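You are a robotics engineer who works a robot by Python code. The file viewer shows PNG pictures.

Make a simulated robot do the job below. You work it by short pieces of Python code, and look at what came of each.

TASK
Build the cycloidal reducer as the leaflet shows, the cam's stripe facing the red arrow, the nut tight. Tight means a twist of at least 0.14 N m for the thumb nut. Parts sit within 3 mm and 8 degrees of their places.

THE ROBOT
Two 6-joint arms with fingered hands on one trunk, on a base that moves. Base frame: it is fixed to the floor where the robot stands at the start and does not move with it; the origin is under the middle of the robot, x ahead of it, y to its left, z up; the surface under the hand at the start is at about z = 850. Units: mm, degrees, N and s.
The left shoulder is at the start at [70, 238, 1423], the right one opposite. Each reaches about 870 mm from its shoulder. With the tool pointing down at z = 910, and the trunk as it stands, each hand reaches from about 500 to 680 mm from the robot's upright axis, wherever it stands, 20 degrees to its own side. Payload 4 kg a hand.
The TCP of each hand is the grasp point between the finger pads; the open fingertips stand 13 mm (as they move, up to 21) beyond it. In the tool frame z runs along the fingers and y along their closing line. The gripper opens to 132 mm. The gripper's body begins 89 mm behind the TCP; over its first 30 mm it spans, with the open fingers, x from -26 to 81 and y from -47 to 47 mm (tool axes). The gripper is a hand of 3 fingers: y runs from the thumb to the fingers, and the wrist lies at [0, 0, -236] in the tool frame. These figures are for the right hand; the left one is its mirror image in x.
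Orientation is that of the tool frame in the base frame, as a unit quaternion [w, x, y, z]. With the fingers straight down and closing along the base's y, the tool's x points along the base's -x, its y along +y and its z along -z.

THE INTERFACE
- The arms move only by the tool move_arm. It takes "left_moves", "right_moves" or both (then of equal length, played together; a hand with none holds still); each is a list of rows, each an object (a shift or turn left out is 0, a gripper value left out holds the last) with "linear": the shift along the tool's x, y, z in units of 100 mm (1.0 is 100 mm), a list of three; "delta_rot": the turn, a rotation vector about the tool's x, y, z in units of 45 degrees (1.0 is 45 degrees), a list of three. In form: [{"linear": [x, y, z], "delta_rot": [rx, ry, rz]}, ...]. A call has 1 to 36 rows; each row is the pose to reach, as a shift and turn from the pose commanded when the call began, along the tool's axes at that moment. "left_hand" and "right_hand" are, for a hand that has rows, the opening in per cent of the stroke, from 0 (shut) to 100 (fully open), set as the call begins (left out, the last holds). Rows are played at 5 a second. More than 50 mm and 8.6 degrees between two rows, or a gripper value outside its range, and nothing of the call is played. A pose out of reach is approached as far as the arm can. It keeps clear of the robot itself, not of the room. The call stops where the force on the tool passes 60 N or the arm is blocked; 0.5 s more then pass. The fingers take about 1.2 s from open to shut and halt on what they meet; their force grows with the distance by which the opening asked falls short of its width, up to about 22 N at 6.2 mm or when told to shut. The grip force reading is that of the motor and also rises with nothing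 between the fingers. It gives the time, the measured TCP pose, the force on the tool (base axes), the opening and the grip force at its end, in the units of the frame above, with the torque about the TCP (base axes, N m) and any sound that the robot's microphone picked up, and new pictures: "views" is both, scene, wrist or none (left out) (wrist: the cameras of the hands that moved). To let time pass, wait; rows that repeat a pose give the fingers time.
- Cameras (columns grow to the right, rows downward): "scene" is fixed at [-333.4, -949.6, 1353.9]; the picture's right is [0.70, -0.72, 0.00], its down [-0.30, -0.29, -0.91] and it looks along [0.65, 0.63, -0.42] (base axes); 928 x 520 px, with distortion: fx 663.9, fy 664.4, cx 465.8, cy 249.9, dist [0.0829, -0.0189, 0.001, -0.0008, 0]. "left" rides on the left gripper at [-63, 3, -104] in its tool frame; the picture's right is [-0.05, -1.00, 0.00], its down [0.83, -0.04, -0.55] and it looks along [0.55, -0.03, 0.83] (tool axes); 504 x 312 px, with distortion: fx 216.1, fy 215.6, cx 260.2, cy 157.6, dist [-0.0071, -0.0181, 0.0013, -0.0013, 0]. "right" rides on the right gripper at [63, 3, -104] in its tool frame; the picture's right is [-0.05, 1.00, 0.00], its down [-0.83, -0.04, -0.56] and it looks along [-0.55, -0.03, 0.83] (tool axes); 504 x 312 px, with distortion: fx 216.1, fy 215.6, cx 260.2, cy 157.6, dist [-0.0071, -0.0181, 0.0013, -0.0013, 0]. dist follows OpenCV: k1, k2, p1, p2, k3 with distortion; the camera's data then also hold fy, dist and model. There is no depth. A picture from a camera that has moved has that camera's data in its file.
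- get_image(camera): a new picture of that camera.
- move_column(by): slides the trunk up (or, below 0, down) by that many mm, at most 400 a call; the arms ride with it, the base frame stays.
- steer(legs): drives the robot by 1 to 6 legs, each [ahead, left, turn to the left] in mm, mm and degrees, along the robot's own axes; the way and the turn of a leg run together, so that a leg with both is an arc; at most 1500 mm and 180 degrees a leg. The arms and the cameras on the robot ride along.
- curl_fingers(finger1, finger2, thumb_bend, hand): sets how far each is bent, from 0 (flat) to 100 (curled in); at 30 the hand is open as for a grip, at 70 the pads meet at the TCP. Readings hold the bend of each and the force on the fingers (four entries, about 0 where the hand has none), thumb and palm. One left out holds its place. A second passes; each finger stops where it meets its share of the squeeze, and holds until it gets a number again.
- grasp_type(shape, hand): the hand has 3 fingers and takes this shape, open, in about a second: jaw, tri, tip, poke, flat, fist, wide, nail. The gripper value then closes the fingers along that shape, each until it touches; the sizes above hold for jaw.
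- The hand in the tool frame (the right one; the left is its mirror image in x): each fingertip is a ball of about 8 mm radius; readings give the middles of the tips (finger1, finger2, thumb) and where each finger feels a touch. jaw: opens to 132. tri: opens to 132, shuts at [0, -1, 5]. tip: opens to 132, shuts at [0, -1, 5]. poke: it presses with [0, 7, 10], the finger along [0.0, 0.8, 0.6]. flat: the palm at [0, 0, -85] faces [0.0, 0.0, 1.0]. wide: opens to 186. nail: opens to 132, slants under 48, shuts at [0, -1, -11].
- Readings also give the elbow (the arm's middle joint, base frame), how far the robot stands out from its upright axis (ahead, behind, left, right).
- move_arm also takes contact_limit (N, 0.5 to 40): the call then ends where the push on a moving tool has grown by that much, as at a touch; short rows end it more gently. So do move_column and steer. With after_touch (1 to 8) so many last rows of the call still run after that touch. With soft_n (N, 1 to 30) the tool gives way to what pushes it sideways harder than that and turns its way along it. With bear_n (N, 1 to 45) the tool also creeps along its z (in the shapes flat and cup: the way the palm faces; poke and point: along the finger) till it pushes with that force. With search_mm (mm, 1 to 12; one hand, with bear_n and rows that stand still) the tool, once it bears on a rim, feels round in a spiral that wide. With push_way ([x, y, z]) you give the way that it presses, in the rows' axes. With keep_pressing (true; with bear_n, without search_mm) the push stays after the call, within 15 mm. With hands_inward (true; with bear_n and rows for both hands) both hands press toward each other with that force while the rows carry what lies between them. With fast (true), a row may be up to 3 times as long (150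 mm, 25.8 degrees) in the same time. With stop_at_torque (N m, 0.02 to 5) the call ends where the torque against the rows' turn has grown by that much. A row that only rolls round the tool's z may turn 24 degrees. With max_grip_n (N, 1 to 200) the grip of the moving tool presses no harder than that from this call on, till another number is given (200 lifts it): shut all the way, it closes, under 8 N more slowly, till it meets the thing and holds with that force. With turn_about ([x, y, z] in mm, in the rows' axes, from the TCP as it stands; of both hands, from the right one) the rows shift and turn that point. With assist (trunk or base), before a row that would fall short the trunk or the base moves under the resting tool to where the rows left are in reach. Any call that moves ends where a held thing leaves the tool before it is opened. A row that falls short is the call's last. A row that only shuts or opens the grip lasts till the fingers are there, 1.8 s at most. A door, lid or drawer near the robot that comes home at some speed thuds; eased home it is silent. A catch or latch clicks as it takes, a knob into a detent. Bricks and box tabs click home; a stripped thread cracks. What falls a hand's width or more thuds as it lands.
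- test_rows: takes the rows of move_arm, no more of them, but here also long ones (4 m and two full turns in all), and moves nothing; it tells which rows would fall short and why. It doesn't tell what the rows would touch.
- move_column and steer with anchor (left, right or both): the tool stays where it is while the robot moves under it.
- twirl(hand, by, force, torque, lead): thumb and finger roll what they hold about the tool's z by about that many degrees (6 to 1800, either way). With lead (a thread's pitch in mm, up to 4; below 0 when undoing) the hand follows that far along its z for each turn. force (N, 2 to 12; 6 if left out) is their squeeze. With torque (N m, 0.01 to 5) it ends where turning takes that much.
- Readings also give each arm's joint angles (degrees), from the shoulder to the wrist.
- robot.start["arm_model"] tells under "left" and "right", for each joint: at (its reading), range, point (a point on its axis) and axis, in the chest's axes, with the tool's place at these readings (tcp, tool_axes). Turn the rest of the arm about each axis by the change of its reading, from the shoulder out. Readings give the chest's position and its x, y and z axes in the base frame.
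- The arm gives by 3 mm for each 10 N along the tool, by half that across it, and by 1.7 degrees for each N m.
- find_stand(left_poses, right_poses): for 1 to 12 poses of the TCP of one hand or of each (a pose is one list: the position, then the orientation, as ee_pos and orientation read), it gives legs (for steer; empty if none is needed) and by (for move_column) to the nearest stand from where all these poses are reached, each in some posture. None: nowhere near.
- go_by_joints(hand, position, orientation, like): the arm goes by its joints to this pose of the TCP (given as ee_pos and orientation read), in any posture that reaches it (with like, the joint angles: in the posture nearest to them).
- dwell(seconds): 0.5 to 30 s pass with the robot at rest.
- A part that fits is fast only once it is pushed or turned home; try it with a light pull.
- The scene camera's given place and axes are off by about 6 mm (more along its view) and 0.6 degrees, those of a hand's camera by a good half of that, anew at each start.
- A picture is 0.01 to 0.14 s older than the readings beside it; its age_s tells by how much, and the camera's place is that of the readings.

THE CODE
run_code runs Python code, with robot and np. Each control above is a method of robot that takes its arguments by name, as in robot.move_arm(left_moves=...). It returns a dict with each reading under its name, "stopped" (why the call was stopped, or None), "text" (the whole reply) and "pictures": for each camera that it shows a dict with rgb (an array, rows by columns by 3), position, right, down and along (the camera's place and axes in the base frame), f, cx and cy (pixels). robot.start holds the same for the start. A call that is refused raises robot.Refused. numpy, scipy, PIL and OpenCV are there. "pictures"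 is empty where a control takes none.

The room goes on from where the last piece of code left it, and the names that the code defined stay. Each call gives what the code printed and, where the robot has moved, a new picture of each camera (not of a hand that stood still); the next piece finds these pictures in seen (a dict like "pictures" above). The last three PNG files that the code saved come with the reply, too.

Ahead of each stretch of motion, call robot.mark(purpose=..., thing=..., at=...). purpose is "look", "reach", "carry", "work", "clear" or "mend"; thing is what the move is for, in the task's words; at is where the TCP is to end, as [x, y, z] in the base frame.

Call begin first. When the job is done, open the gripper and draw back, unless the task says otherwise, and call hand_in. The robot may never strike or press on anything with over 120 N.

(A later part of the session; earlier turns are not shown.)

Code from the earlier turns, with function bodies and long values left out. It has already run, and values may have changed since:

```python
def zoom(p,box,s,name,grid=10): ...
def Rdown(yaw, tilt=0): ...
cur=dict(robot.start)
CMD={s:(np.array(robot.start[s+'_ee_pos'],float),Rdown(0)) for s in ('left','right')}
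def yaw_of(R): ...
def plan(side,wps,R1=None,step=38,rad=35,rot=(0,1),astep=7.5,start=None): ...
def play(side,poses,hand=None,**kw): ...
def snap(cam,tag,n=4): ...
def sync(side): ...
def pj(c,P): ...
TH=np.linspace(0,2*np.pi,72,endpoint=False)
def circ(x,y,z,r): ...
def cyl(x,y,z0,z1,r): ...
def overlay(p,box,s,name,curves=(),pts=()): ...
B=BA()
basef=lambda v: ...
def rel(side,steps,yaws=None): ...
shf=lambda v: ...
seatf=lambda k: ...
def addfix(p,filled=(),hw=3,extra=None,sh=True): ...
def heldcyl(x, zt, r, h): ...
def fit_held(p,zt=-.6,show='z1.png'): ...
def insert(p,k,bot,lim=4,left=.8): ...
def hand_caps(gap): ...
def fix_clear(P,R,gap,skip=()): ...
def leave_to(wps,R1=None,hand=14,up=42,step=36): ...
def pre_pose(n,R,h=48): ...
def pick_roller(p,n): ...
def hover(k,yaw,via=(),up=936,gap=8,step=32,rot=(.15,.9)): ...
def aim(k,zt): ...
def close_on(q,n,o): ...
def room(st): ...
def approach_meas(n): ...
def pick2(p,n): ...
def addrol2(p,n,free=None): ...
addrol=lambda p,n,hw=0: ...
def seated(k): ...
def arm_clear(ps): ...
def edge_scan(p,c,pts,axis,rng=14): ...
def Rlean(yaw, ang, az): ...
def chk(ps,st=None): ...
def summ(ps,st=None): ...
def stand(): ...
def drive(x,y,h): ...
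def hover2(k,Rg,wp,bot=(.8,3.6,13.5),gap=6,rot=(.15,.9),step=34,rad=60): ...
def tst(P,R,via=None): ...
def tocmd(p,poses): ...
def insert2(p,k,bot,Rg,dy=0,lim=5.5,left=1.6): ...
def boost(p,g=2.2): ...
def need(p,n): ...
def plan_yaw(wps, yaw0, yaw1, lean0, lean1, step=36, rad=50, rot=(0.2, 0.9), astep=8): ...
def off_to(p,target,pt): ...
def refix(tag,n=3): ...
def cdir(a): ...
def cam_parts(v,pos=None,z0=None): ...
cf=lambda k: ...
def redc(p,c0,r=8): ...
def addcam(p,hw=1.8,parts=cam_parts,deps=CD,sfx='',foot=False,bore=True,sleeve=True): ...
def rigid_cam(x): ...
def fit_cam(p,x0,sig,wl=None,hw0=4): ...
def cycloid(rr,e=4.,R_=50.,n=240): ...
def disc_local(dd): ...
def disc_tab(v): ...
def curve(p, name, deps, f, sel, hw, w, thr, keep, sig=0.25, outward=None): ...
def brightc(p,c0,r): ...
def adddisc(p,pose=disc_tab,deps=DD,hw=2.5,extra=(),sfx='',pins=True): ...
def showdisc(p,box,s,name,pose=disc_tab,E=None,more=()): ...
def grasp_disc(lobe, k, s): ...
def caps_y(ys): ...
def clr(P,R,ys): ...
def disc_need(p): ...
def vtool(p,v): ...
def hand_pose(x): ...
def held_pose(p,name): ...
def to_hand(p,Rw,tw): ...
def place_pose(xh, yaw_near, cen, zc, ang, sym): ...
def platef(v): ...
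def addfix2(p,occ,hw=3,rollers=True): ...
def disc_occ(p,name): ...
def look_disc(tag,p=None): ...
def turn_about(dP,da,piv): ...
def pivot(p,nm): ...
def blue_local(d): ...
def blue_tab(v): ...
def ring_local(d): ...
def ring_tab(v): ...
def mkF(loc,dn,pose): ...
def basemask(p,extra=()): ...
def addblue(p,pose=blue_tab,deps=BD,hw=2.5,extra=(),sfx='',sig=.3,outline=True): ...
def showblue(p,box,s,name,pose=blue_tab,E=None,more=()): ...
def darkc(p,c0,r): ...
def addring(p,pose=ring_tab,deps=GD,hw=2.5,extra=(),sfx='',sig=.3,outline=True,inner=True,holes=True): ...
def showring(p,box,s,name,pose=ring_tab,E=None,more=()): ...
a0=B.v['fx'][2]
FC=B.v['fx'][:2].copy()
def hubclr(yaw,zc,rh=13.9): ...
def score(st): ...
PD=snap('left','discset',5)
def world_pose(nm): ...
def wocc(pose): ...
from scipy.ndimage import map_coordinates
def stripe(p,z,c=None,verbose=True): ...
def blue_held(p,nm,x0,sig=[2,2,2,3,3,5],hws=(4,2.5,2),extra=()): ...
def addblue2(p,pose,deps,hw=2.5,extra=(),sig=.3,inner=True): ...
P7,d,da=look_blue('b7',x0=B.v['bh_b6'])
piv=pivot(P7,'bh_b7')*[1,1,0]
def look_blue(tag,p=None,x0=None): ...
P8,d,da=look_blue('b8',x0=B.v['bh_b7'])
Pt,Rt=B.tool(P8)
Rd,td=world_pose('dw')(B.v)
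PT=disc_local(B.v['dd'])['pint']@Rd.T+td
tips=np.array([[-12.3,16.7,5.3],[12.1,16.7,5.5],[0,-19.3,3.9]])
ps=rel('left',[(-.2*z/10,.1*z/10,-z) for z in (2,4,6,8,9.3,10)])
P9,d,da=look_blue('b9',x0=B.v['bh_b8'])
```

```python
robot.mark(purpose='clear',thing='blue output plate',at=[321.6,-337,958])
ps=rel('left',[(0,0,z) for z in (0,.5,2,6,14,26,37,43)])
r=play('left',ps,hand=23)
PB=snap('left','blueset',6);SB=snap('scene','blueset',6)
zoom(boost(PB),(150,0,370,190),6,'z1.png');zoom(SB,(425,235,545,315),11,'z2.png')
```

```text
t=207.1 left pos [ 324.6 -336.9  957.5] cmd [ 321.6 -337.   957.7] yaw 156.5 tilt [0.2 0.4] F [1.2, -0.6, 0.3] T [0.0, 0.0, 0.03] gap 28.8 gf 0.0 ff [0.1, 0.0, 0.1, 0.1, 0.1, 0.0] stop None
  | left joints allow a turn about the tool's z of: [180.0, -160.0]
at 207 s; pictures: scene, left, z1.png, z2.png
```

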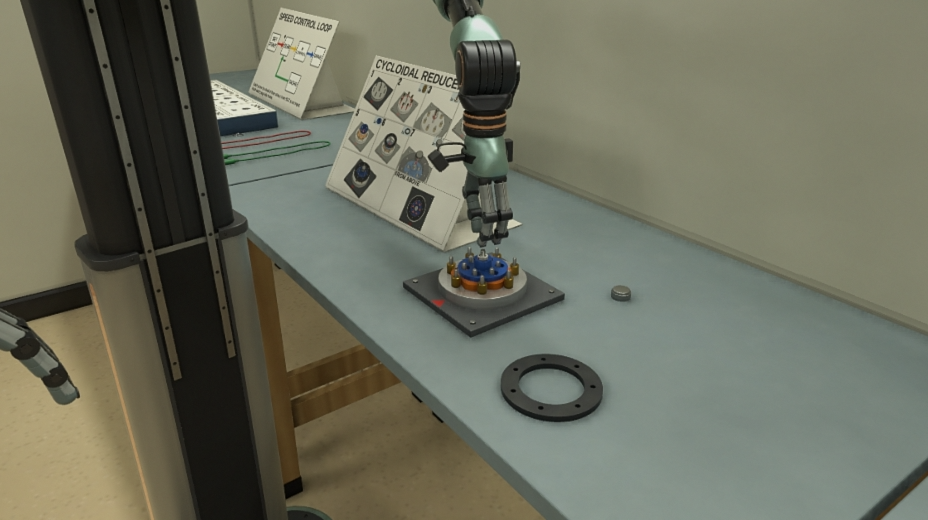

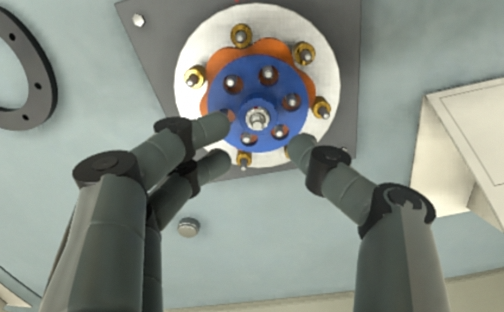

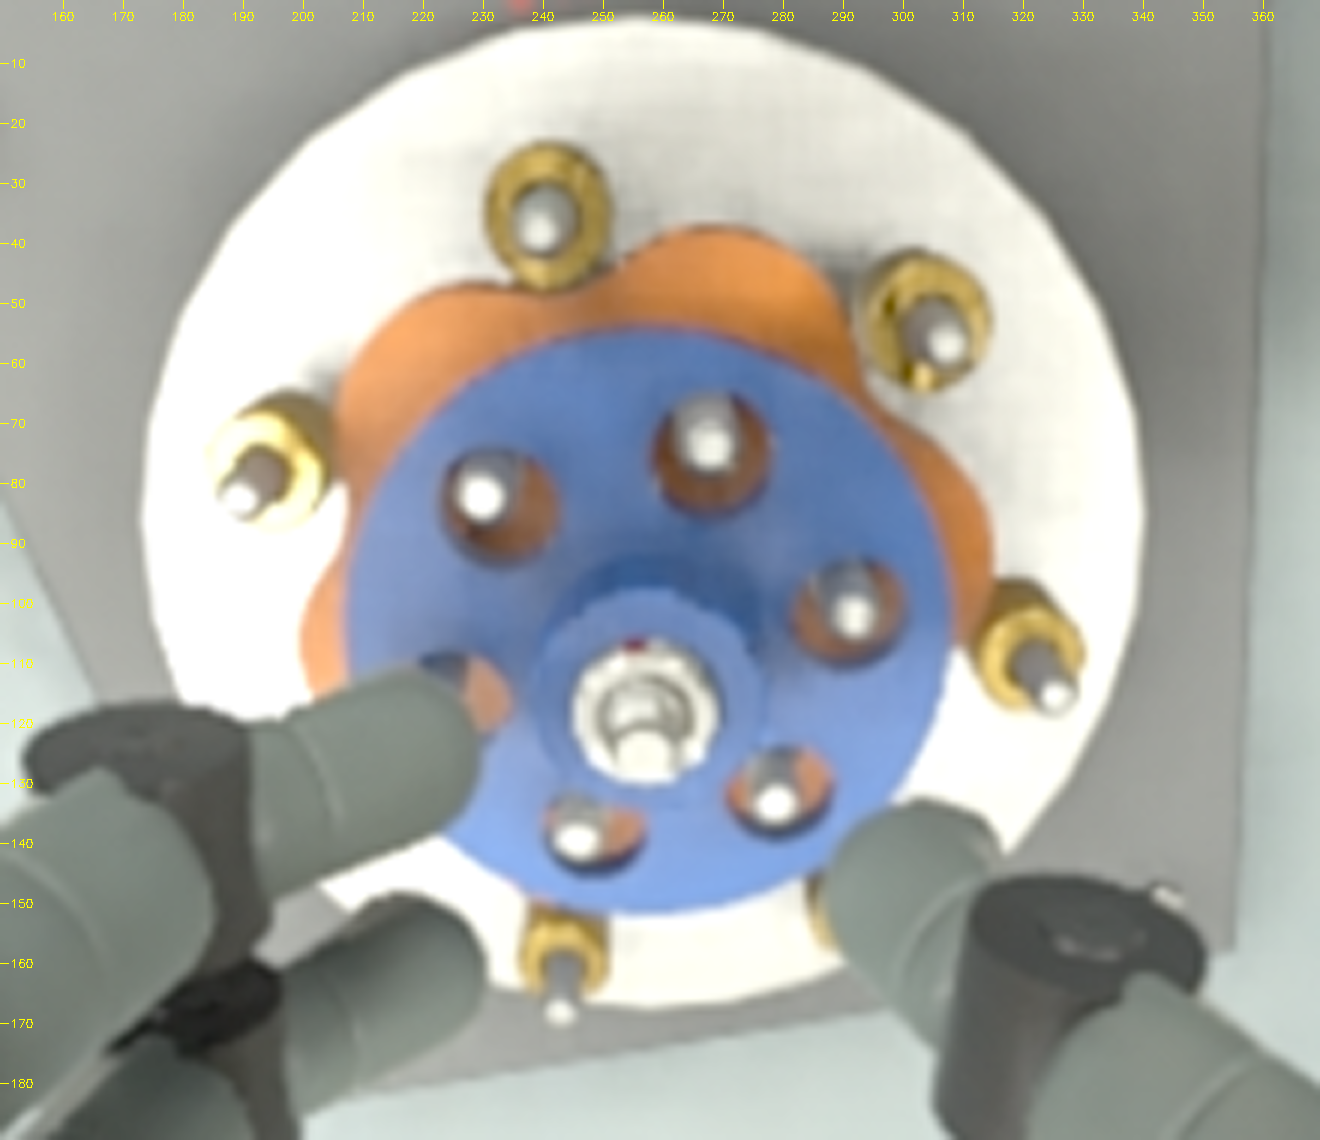

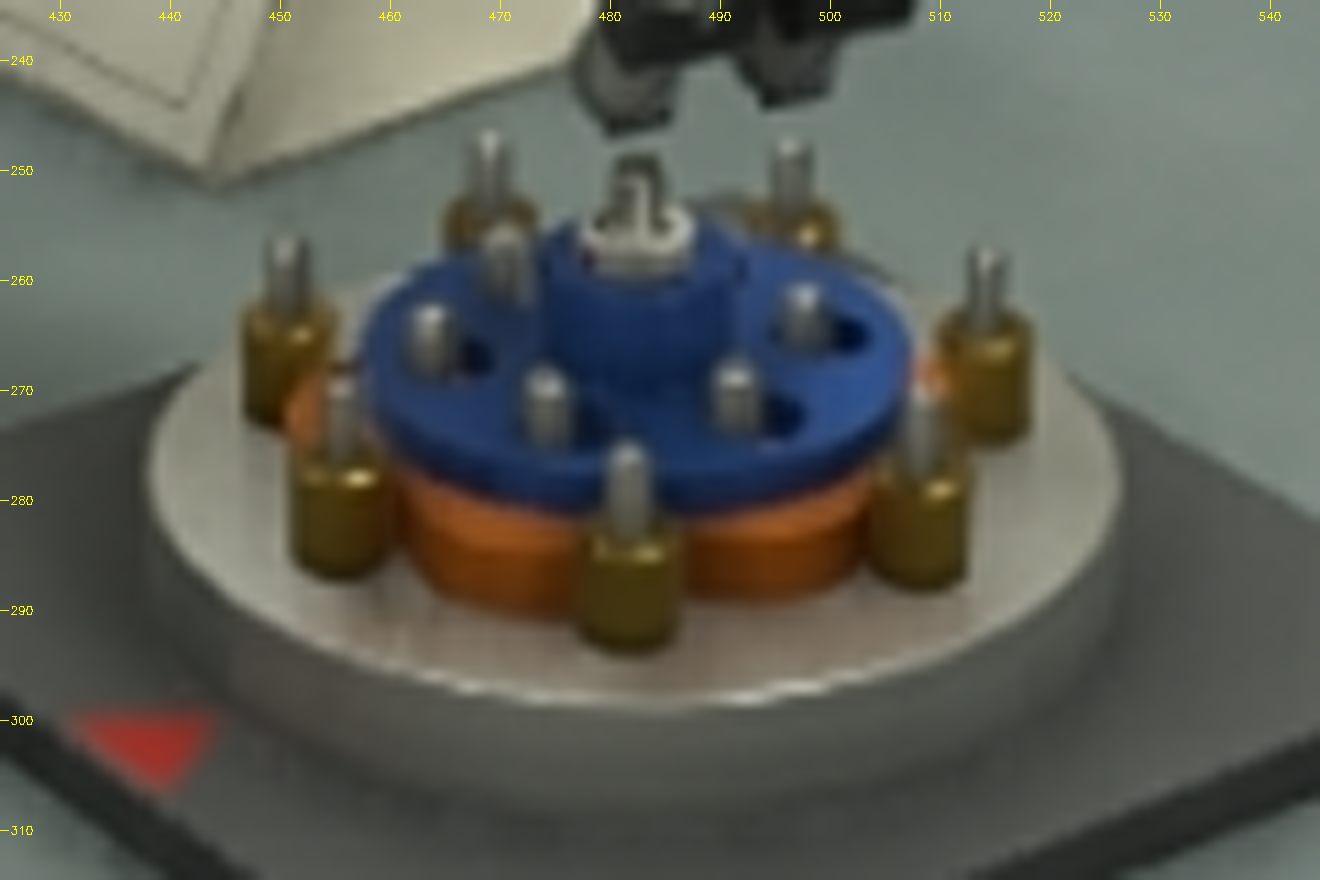

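```python
B.par('bw',[*FC,890.7,0,0,B.v['dw'][5]],[2,2,3,3,3,5])
Fb=mkF(blue_local,'bd',world_pose('bw'))
def dpins(): 
    Rd,td=world_pose('dw')(B.v);return [x@Rd.T+td for x in disc_local(B.v['dd'])['pinb']]
slv=cyl(*FC,910,926,8)
for hw in (4,3,2):
    ex=[np.r_[x[len(TH):],x[:len(TH)]+[0,0,6]] for x in dpins()]+[slv]
    E1=addblue2(PB,world_pose('bw'),['bw','bd'],min(hw,2.5),extra=ex,inner=False);occ=[Fb('body')(B.v),Fb('hub')(B.v)]
    E2=addfix2(PB,occ+wocc(world_pose('dw')),hw)
    B.solve(['bw',B.vi(PB),'b'+B.vi(PB)],it=4)
B.show('bw',B.vi(PB))
c=B.cam(PB)
showblue(PB,(170,0,350,175),6,'z1.png',world_pose('bw'),np.r_[E1,E2])
showblue(SB,(425,235,545,315),11,'z2.png',world_pose('bw'))
def sleeve_stripe(p,z0=912,z1=915.5,show=None):
    c=B.cam(p);f=p['f32'];an=np.arange(-60,60.1,.5)
    prof=0
    for z in np.linspace(z0,z1,5):
        X=np.c_[FC+7.8*np.c_[np.cos(np.radians(a0+an)),np.sin(np.radians(a0+an))],np.full(len(an),z)];uv=pj(c,X)
        prof=prof+np.array([map_coordinates(f[...,k],[uv[:,1],uv[:,0]],order=3) for k in range(3)])/5
    red=prof[0]-(prof[1]+prof[2])/2;w=np.maximum(red-(red.max()*.4+np.median(red)*.6),0)
    g=prof[1];wd=np.maximum((np.median(g)*.6+g.min()*.4)-g,0)*(np.abs(an)<35)
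    print(p['tag'],p['cam'],'stripe by redness',round((w*an).sum()/w.sum(),1),'by darkness',round((wd*an).sum()/max(wd.sum(),1e-9),1));return an,prof
sleeve_stripe(PB);sleeve_stripe(PD);sleeve_stripe(PD,895,910);sleeve_stripe(P9)
# sleeve top centre
sl=circ(*FC,916.2,7.8)
overlay(PB,(238,98,278,136),24,'z3.png',[pj(c,sl),pj(c,circ(*FC,925.85,3))],[pj(c,np.r_[FC+7.8*cdir(a0+k),913.7]) for k in(-8,0,8)])
```

```text
bw [ 3.2466e+02 -3.3749e+02  8.8958e+02 -4.0000e-02 -2.2000e-01  2.0242e+02] +- [0.12 0.08 0.3  0.39 0.31 0.16]
v109 [-0.42  0.63 -1.22 -0.05  0.01  0.05] +- [0.1  0.1  0.14 0.06 0.06 0.05]
blueset left stripe by redness -4.6 by darkness -5.4
discset left stripe by redness 3.9 by darkness -4.6
discset left stripe by redness -2.6 by darkness -4.7
b9 left stripe by redness -8.0 by darkness -3.7
at 207 s; pictures: z1.png, z2.png, z3.png
```

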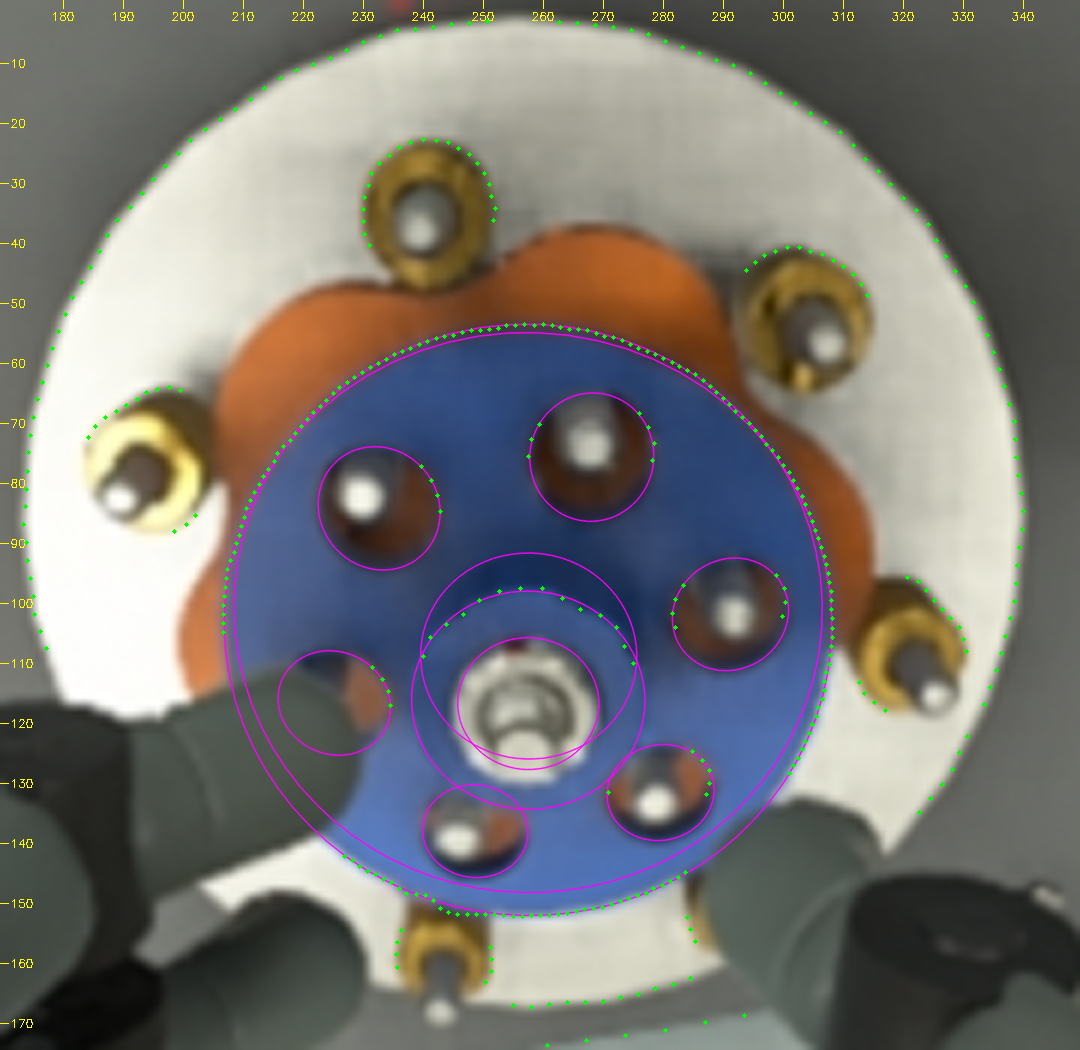

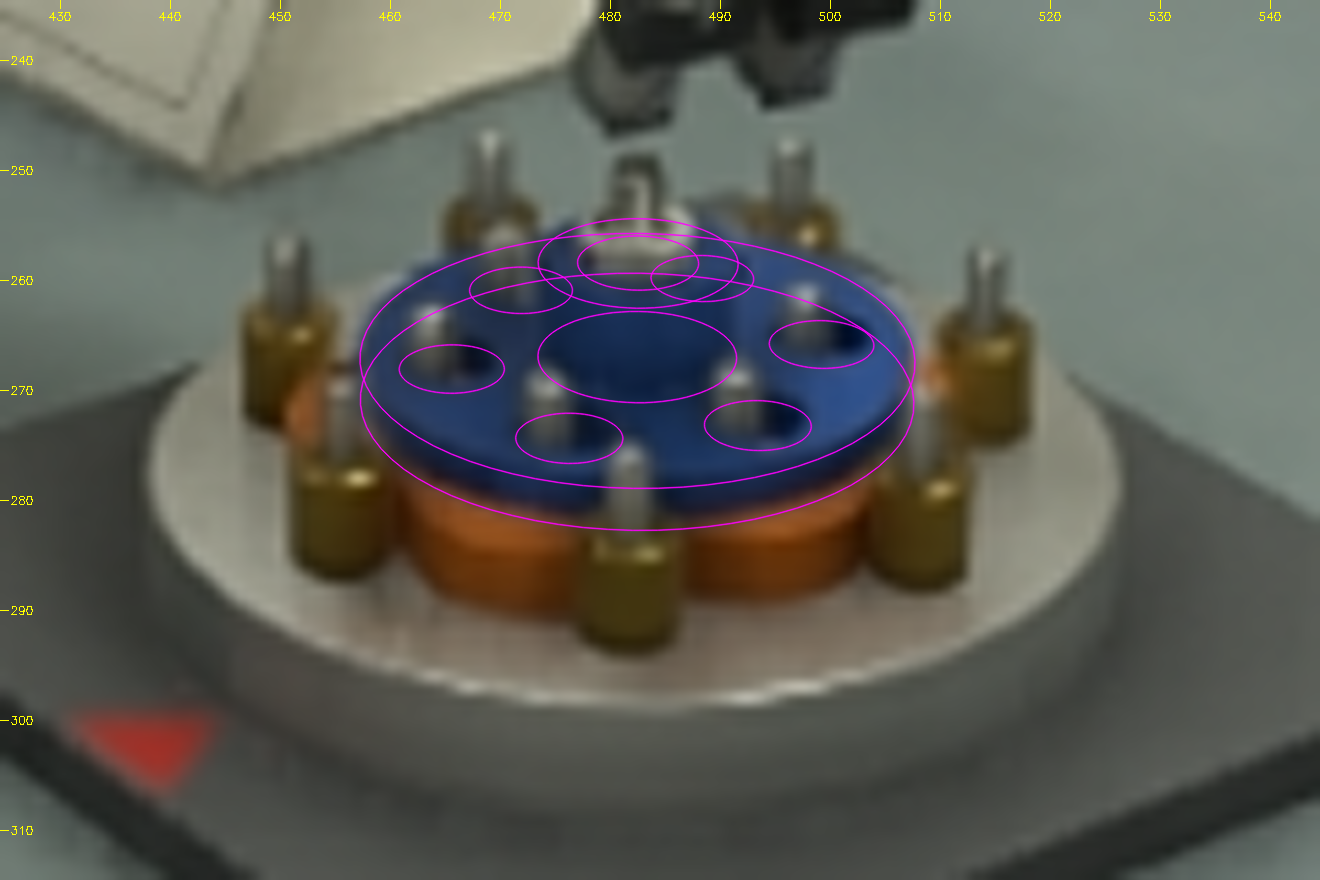

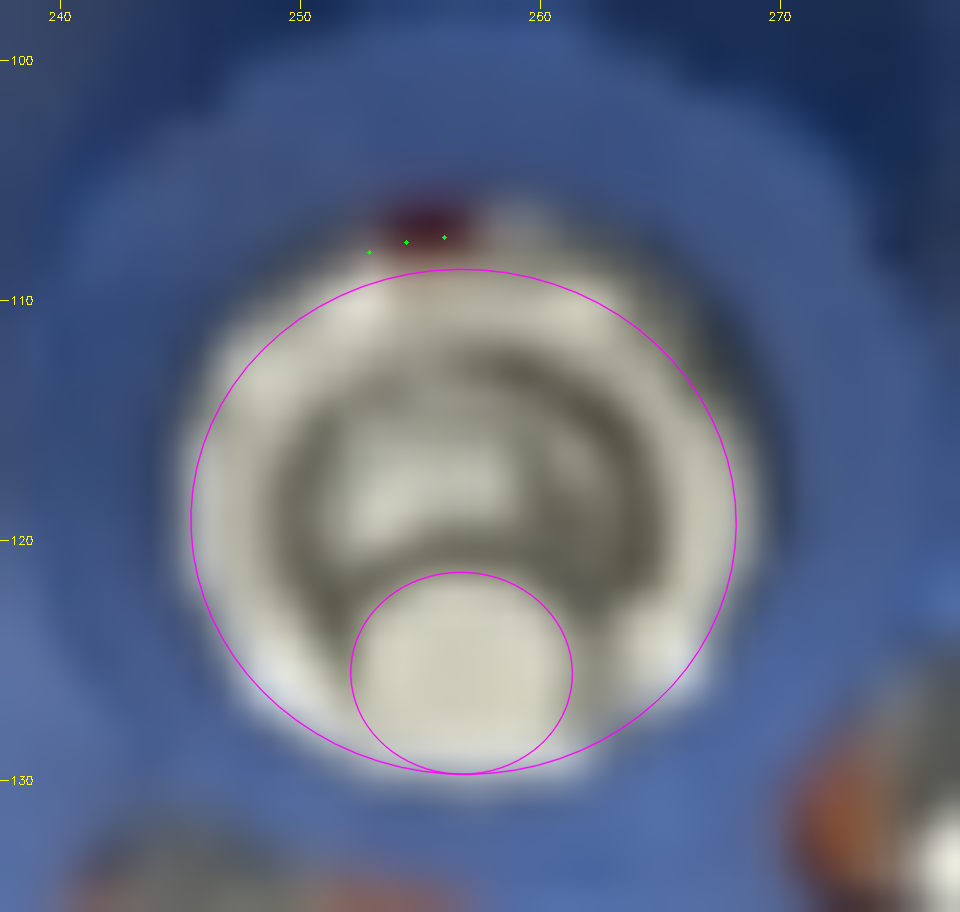

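```python
B.v['bw'][:5]=[*FC,890.6,0,0]
yawG=150.;R=Rdown(yawG);ring_t=np.array([0,0,0.])
Pg=np.r_[B.v['gp'][:2],886]
robot.mark(purpose='reach',thing='black ring',at=[*Pg[:2].round(1),864])
sync('left')
ps=plan('left',[Pg+[18,40,62],Pg],R,step=36,rad=50,rot=(.05,.8))
summ(ps)
play('left',ps,hand=100)
Q1=snap('left','prering',5)
for hw in (5,3,2):
    E=addring(Q1,hw=hw);B.solve(['gp','gd',B.vi(Q1)],it=3)
B.show('gp','gd',B.vi(Q1));Pt,Rt=B.tool(Q1);print(Pt,Rt.T@(np.r_[B.v['gp'][:2],B.v['zT']]-Pt),cur['left_fingertips'],np.degrees(Rt[:2,2]))
showring(Q1,(110,0,410,220),4.6,'z1.png',E=E)
```

```text
none [] min arm-leaflet,hand-leaflet,wrist-wall,hand-wall [182, 145, 430, 388] jmin [-48   2  89   2 -98 -27] jmax [ -1  45 128  30 -73   6]
t=209.9 left pos [ 210.9 -559.7  886.4] cmd [ 211.2 -559.7  886. ] yaw 149.9 tilt [0.2 0.3] F [-0.2, 0.1, -0.3] T [0.0, 0.0, 0.0] gap 132.0 gf 0.1 ff [0.0, 0.1, 0.0, 0.0, 0.0, 0.0] stop None
  | left joints allow a turn about the tool's z of: [140.0, -200.0]
gp [ 211.25 -559.7    -1.86] +- [0.03 0.03 0.07]
gd [62.09 40.56  7.68 50.08  3.3 ] +- [0.04 0.03 0.06 0.06 0.6 ]
v111 [-0.97 -0.32  0.42 -0.   -0.01  0.01] +- [0.07 0.08 0.13 0.07 0.07 0.06]
[ 210.51075335 -559.618517    886.12428346] [ 0.67583634 -0.10218572 35.36958035] [[-11.4, 74.0, 4.9], [12.2, 74.1, 5.2], [0.5, -75.1, 3.5]] [0.16369199 0.27552671]
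at 210 s; pictures: scene, left, z1.png
```

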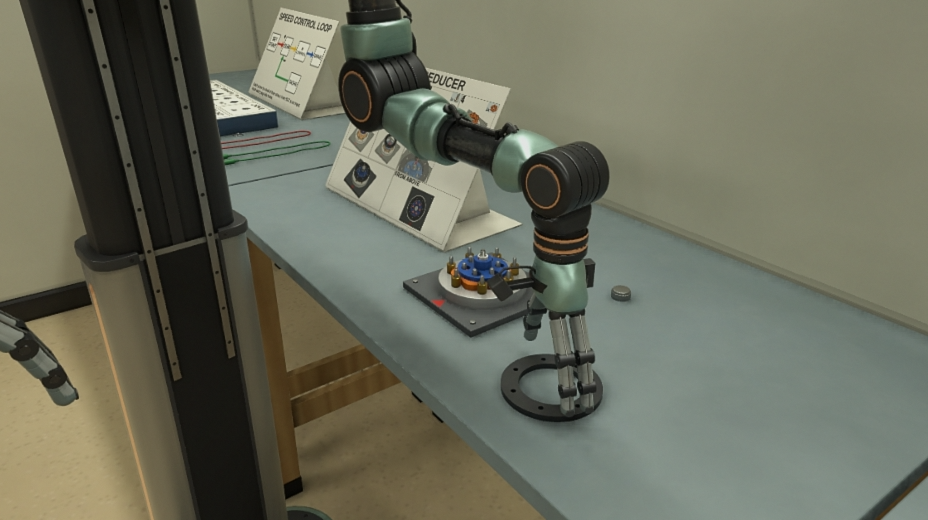

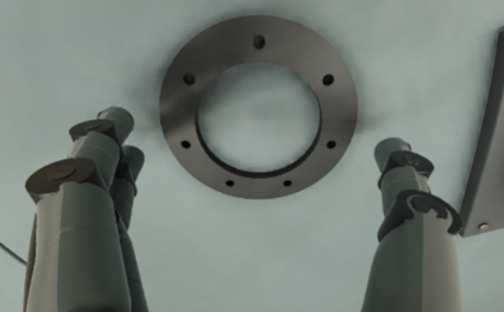

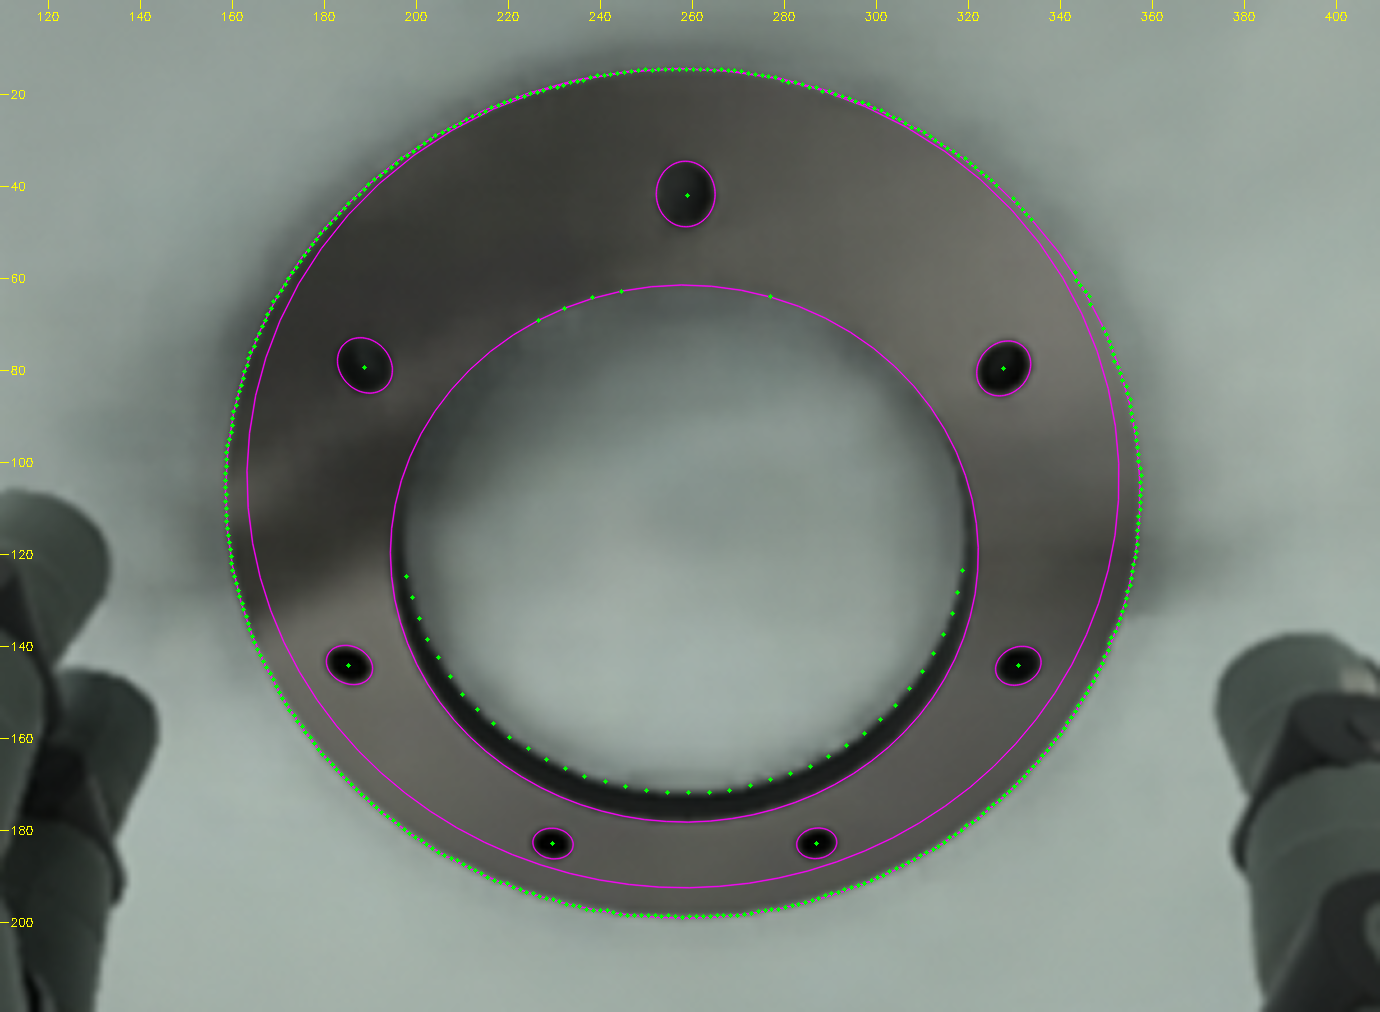

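```python
P0=CMD['left'][0];Rg=Rlean(150,.8,60);dxy=B.v['gp'][:2]-Pt[:2]
play('left',[(P0+[*(dxy*a),-z],Rlean(150,.8*a,60)) for a,z in((.3,4),(.6,9),(1,14),(1,18),(1,20.5),(1,22),(1,23.2))],contact_limit=2.5)
Q2=snap('left','atring',5)
for hw in (4,2):
    E=addring(Q2,hw=hw);B.solve(['gp','gd',B.vi(Q2)],it=3)
Pt,Rt=B.tool(Q2);print(Pt,Rt.T@(np.r_[B.v['gp'][:2],B.v['zT']]-Pt),np.degrees(Rt[:2,2]))
print('ball centres over table',((np.array([[-12,74,4.9],[12,74,4.9],[0,-75,3.9]])@Rt.T+Pt)[:,2]-B.v['zT'][0]).round(2),cur['left_fingertips'])
```

```text
t=211.5 left pos [ 212.  -559.9  864.1] cmd [ 212.  -559.8  862.8] yaw 149.9 tilt [-0.  -0.5] F [1.1, -0.3, -0.4] T [-0.02, -0.02, -0.02] gap 132.0 gf 0.1 ff [0.1, 0.1, 0.1, 0.1, 0.0, 0.0] stop None
  | left joints allow a turn about the tool's z of: [140.0, -200.0]
[ 211.74273573 -559.51310335  864.48728846] [-0.39448293  0.30144015 13.73263007] [-0.00967865 -0.51750494]
ball centres over table [9.36 9.47 9.24] [[-11.4, 74.0, 4.9], [12.2, 74.1, 5.2], [0.5, -75.1, 3.5]]
at 212 s; pictures: scene, left
```

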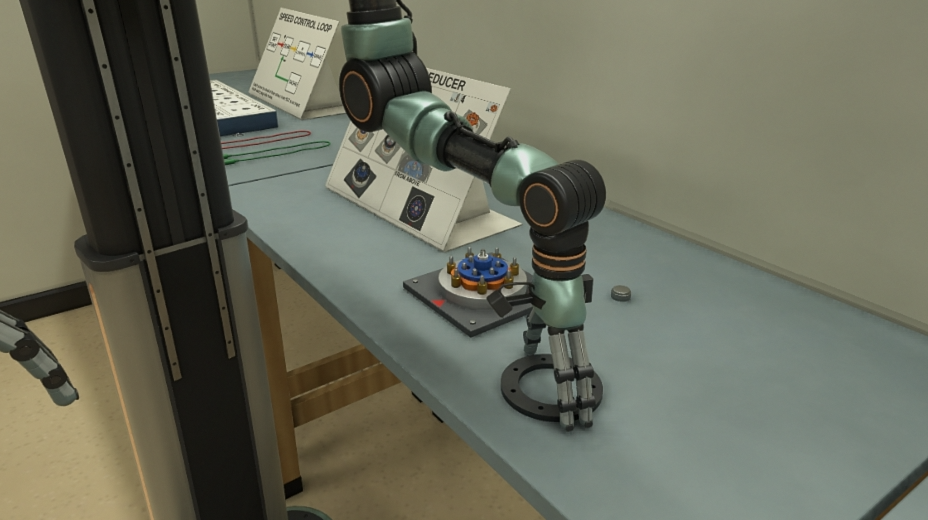

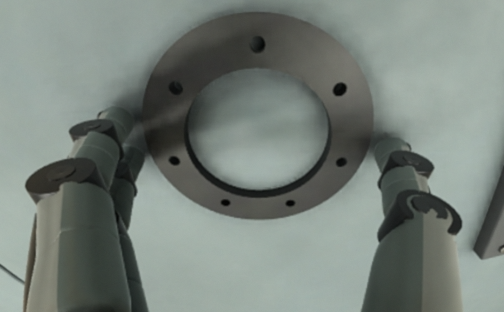

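```python
play('left',rel('left',[(0,0,-.8),(0,0,-1.5),(0,0,-2.0)]),contact_limit=2)
Q3=snap('left','atring2',4)
for hw in (3,2):
    E=addring(Q3,hw=hw);B.solve([B.vi(Q3)],it=3)
Pt,Rt=B.tool(Q3);hts=((np.array([[-12,74,4.9],[12,74,4.9],[0,-75,3.9]])@Rt.T+Pt)[:,2]-B.v['zT'][0]);print('ball centres over table',hts.round(2))
if hts.max()<8.7:
    play('left',[CMD['left']]*5,hand=0,max_grip_n=14);print(cur['left_fingertips'],cur.get('left_touch'))
    Q4=snap('left','gripring',5)
    B.par('gh0',to_hand(Q3,*ring_tab(B.v)),[2,2,2,3,3,5]);print(B.v['gh0'].round(2))
    for hw in (4,2.5,2):
        E=addring(Q4,held_pose(Q4,'gh0'),['gh0','gd'],hw);B.solve(['gh0'],it=4)
    B.show('gh0');showring(Q4,(110,0,410,230),4.6,'z1.png',held_pose(Q4,'gh0'),E=E)
```

```text
t=212.6 left pos [ 212.  -560.2  864.1] cmd [ 212.  -560.2  864.1] yaw 149.9 tilt [-0.  -0.5] F [-0.2, 0.1, 0.2] T [0.06, -0.04, 0.0] gap 132.0 gf 0.0 ff [0.0, 0.0, 0.1, 0.0, 0.8, 0.0] stop stopped in row 3 (left hand): the force on the tool changed by as much as was asked; the commanded pose now lies on the row's line, as far along as the tool got
  | left joints allow a turn about the tool's z of: [140.0, -200.0] | stopped in row 3 (left hand): the force on the tool changed by as much as was asked; the commanded pose now lies on the row's line, as far along as the tool got
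ball centres over table [8.1  8.21 8.07]
t=214.1 left pos [ 212.4 -560.4  864.2] cmd [ 212.  -560.2  864.1] yaw 149.9 tilt [ 0.1 -0.5] F [-0.1, -0.6, 2.0] T [0.06, -0.06, -0.01] gap 117.9 gf 13.8 ff [6.8, 6.6, 0.0, 0.0, 13.8, 0.0] stop None
  | left joints allow a turn about the tool's z of: [140.0, -200.0]
[[-11.8, 65.5, 5.9], [12.0, 66.0, 5.1], [-0.7, -68.1, 4.6]] [[-10.8, 59.5, 6.3], [10.0, 62.0, 6.4], [0.5, -62.6, 4.3]]
[ -1.05   0.24  12.51   0.42  -0.25 -28.14]
gh0 [ -1.55  -0.57  12.58   0.31  -0.35 -27.95] +- [0.04 0.05 0.09 0.14 0.12 0.1 ]
at 214 s; pictures: scene, left, z1.png
```

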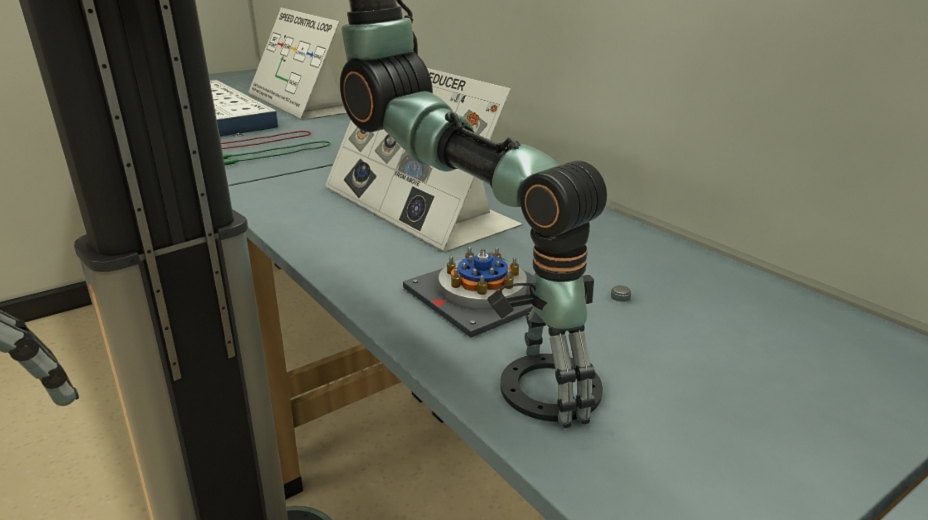

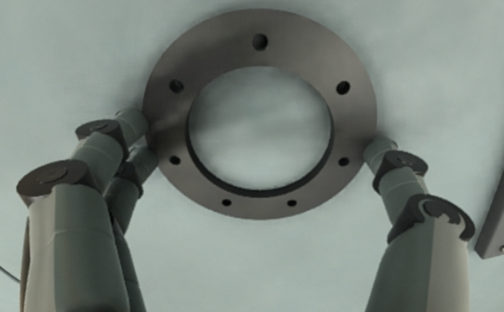

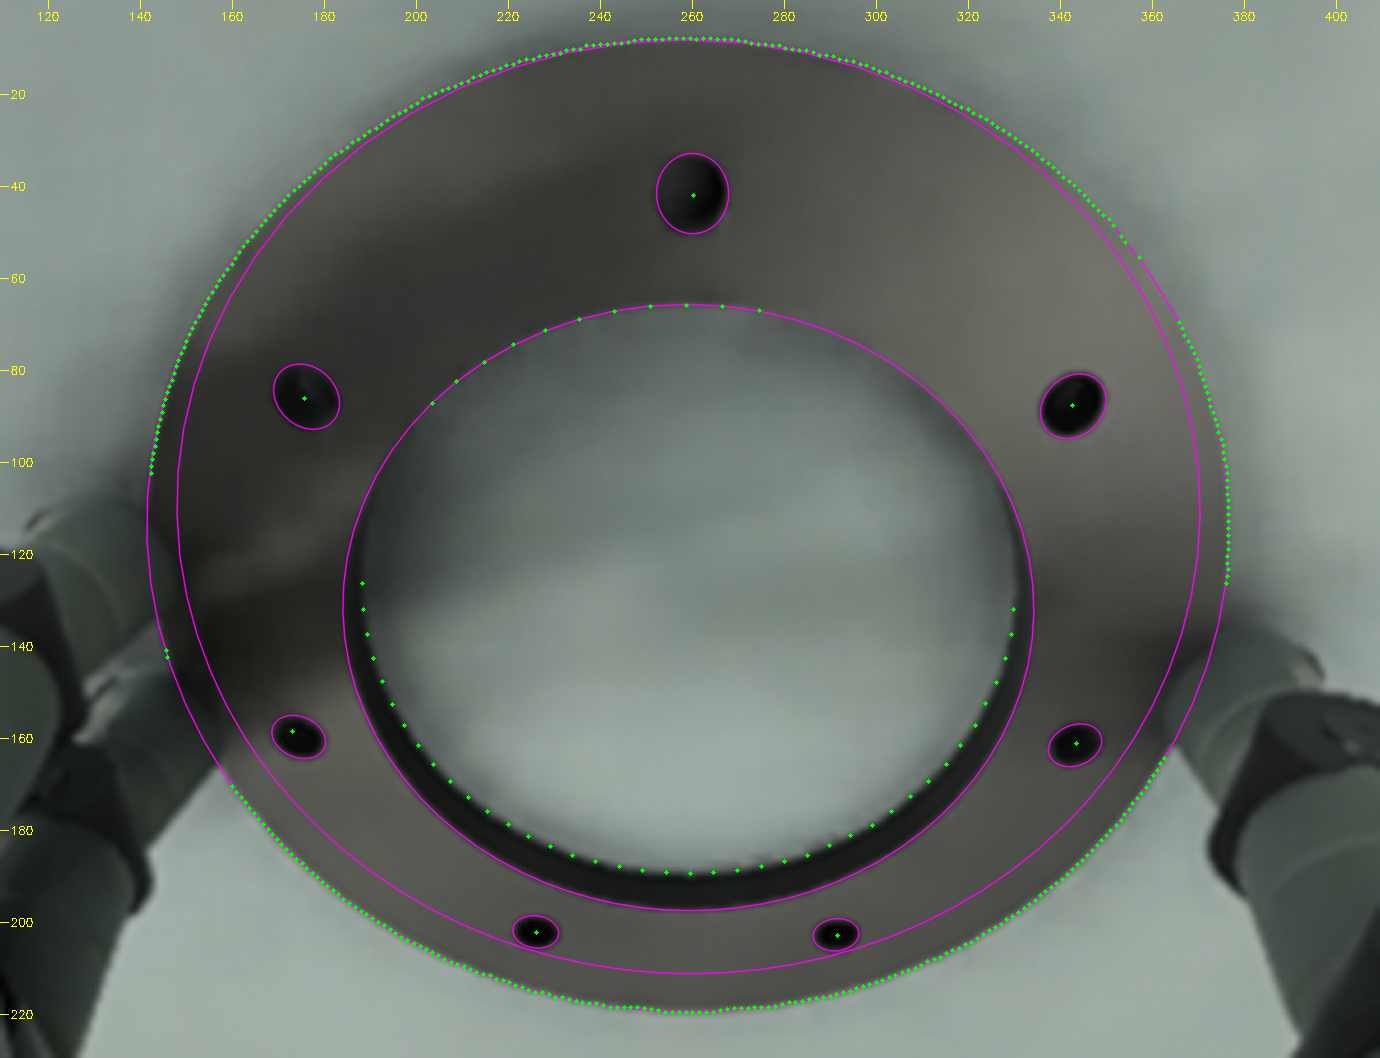

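```python
robot.mark(purpose='carry',thing='black ring',at=[323.8,-337.7,907])
play('left',rel('left',[(0,0,z) for z in (2,6,12,18)]))
Q5=snap('left','liftring',4);B.par('gh1',B.v['gh0'].copy(),[2,2,2,3,3,5])
for hw in (4,2.5,2):
    E=addring(Q5,held_pose(Q5,'gh1'),['gh1','gd'],hw);B.solve(['gh1'],it=4)
B.show('gh1');print(cur['left_fingertips'],cur.get('left_touch'))
```

```text
t=215.4 left pos [ 211.1 -559.5  881.4] cmd [ 212.  -560.2  882.1] yaw 149.9 tilt [-0.  -0.5] F [0.0, 0.3, -1.6] T [0.0, 0.02, -0.03] gap 117.3 gf 13.9 ff [7.0, 6.1, 0.0, 0.0, 12.9, 0.0] stop None
  | left joints allow a turn about the tool's z of: [140.0, -200.0]
gh1 [ -1.46  -0.31  12.77   0.33  -0.8  -28.06] +- [0.04 0.05 0.1  0.15 0.13 0.09]
[[-12.5, 66.1, 4.6], [12.0, 66.0, 5.1], [-0.7, -68.1, 4.6]] [[-11.5, 59.5, 4.4], [10.5, 60.2, 5.7], [0.6, -62.3, 5.0]]
at 215 s; pictures: scene, left
```

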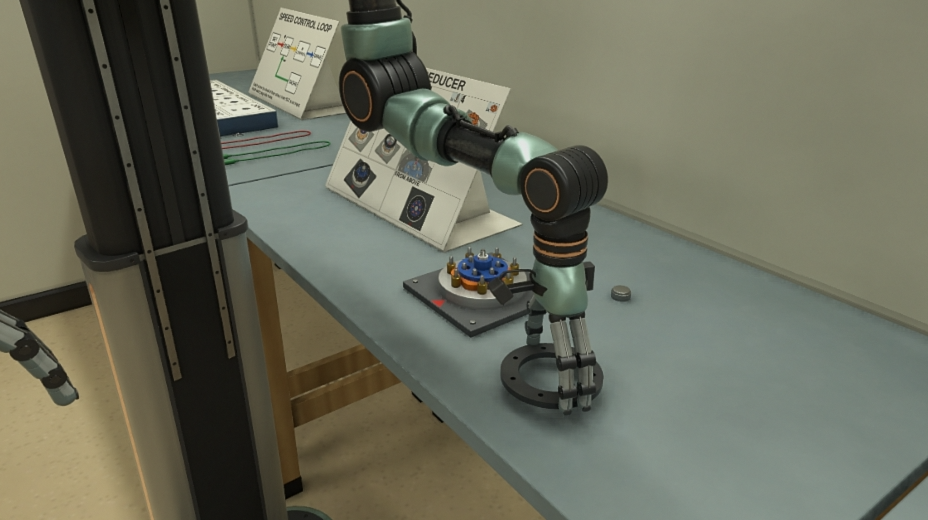

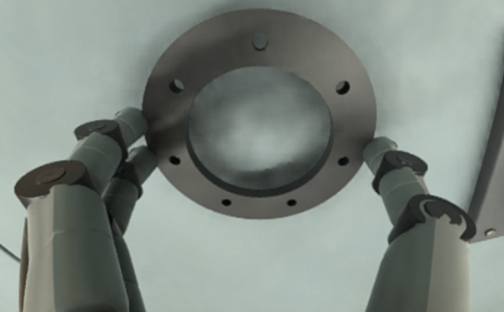

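```python
Ph,Rh_=place_pose(B.v['gh1'],168,FC,912.5,a0,360/7);print(Ph,yaw_of(Rh_),np.degrees(Rh_[:2,2]))
P0=CMD['left'][0]
ps=plan('left',[np.r_[P0[:2]+[8,16],962],np.r_[Ph[:2],962],Ph],Rh_,step=30,rad=40,rot=(.1,.75))
summ(ps);print([(np.linalg.norm(p[:2]-FC).round(),p[2].round()) for p,_ in ps])
play('left',ps)
Q6=snap('left','hovring',5);S6=snap('scene','hovring',4)
zoom(boost(Q6),(90,0,430,240),4.2,'z1.png',20);zoom(S6,(415,215,555,315),9,'z2.png')
```

```text
[ 325.0298843  -338.19419031  925.28869198] 168.5581250820919 [ 0.71649027 -0.47838782]
none [] min arm-leaflet,hand-leaflet,wrist-wall,hand-wall [181, 123, 429, 388] jmin [ -49    3   91    3 -100  -27] jmax [ -2  45 128  29 -70  19]
[(np.float64(247.0), np.float64(893.0)), (np.float64(242.0), np.float64(916.0)), (np.float64(232.0), np.float64(942.0)), (np.float64(210.0), np.float64(959.0)), (np.float64(181.0), np.float64(962.0)), (np.float64(153.0), np.float64(962.0)), (np.float64(124.0), np.float64(962.0)), (np.float64(95.0), np.float64(962.0)), (np.float64(67.0), np.float64(962.0)), (np.float64(38.0), np.float64(962.0)), (np.float64(11.0), np.float64(956.0)), (np.float64(1.0), np.float64(937.0)), (np.float64(1.0), np.float64(925.0))]
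t=219.0 left pos [ 328.3 -339.6  923.1] cmd [ 325.  -338.2  925.3] yaw 168.5 tilt [ 0.8 -0.3] F [-0.5, 0.1, -1.6] T [0.0, 0.01, 0.04] gap 117.0 gf 13.9 ff [7.0, 5.5, 0.1, 0.1, 11.6, 0.0] stop None
  | left joints allow a turn about the tool's z of: [180.0, -160.0]
at 219 s; pictures: scene, left, z1.png, z2.png
```

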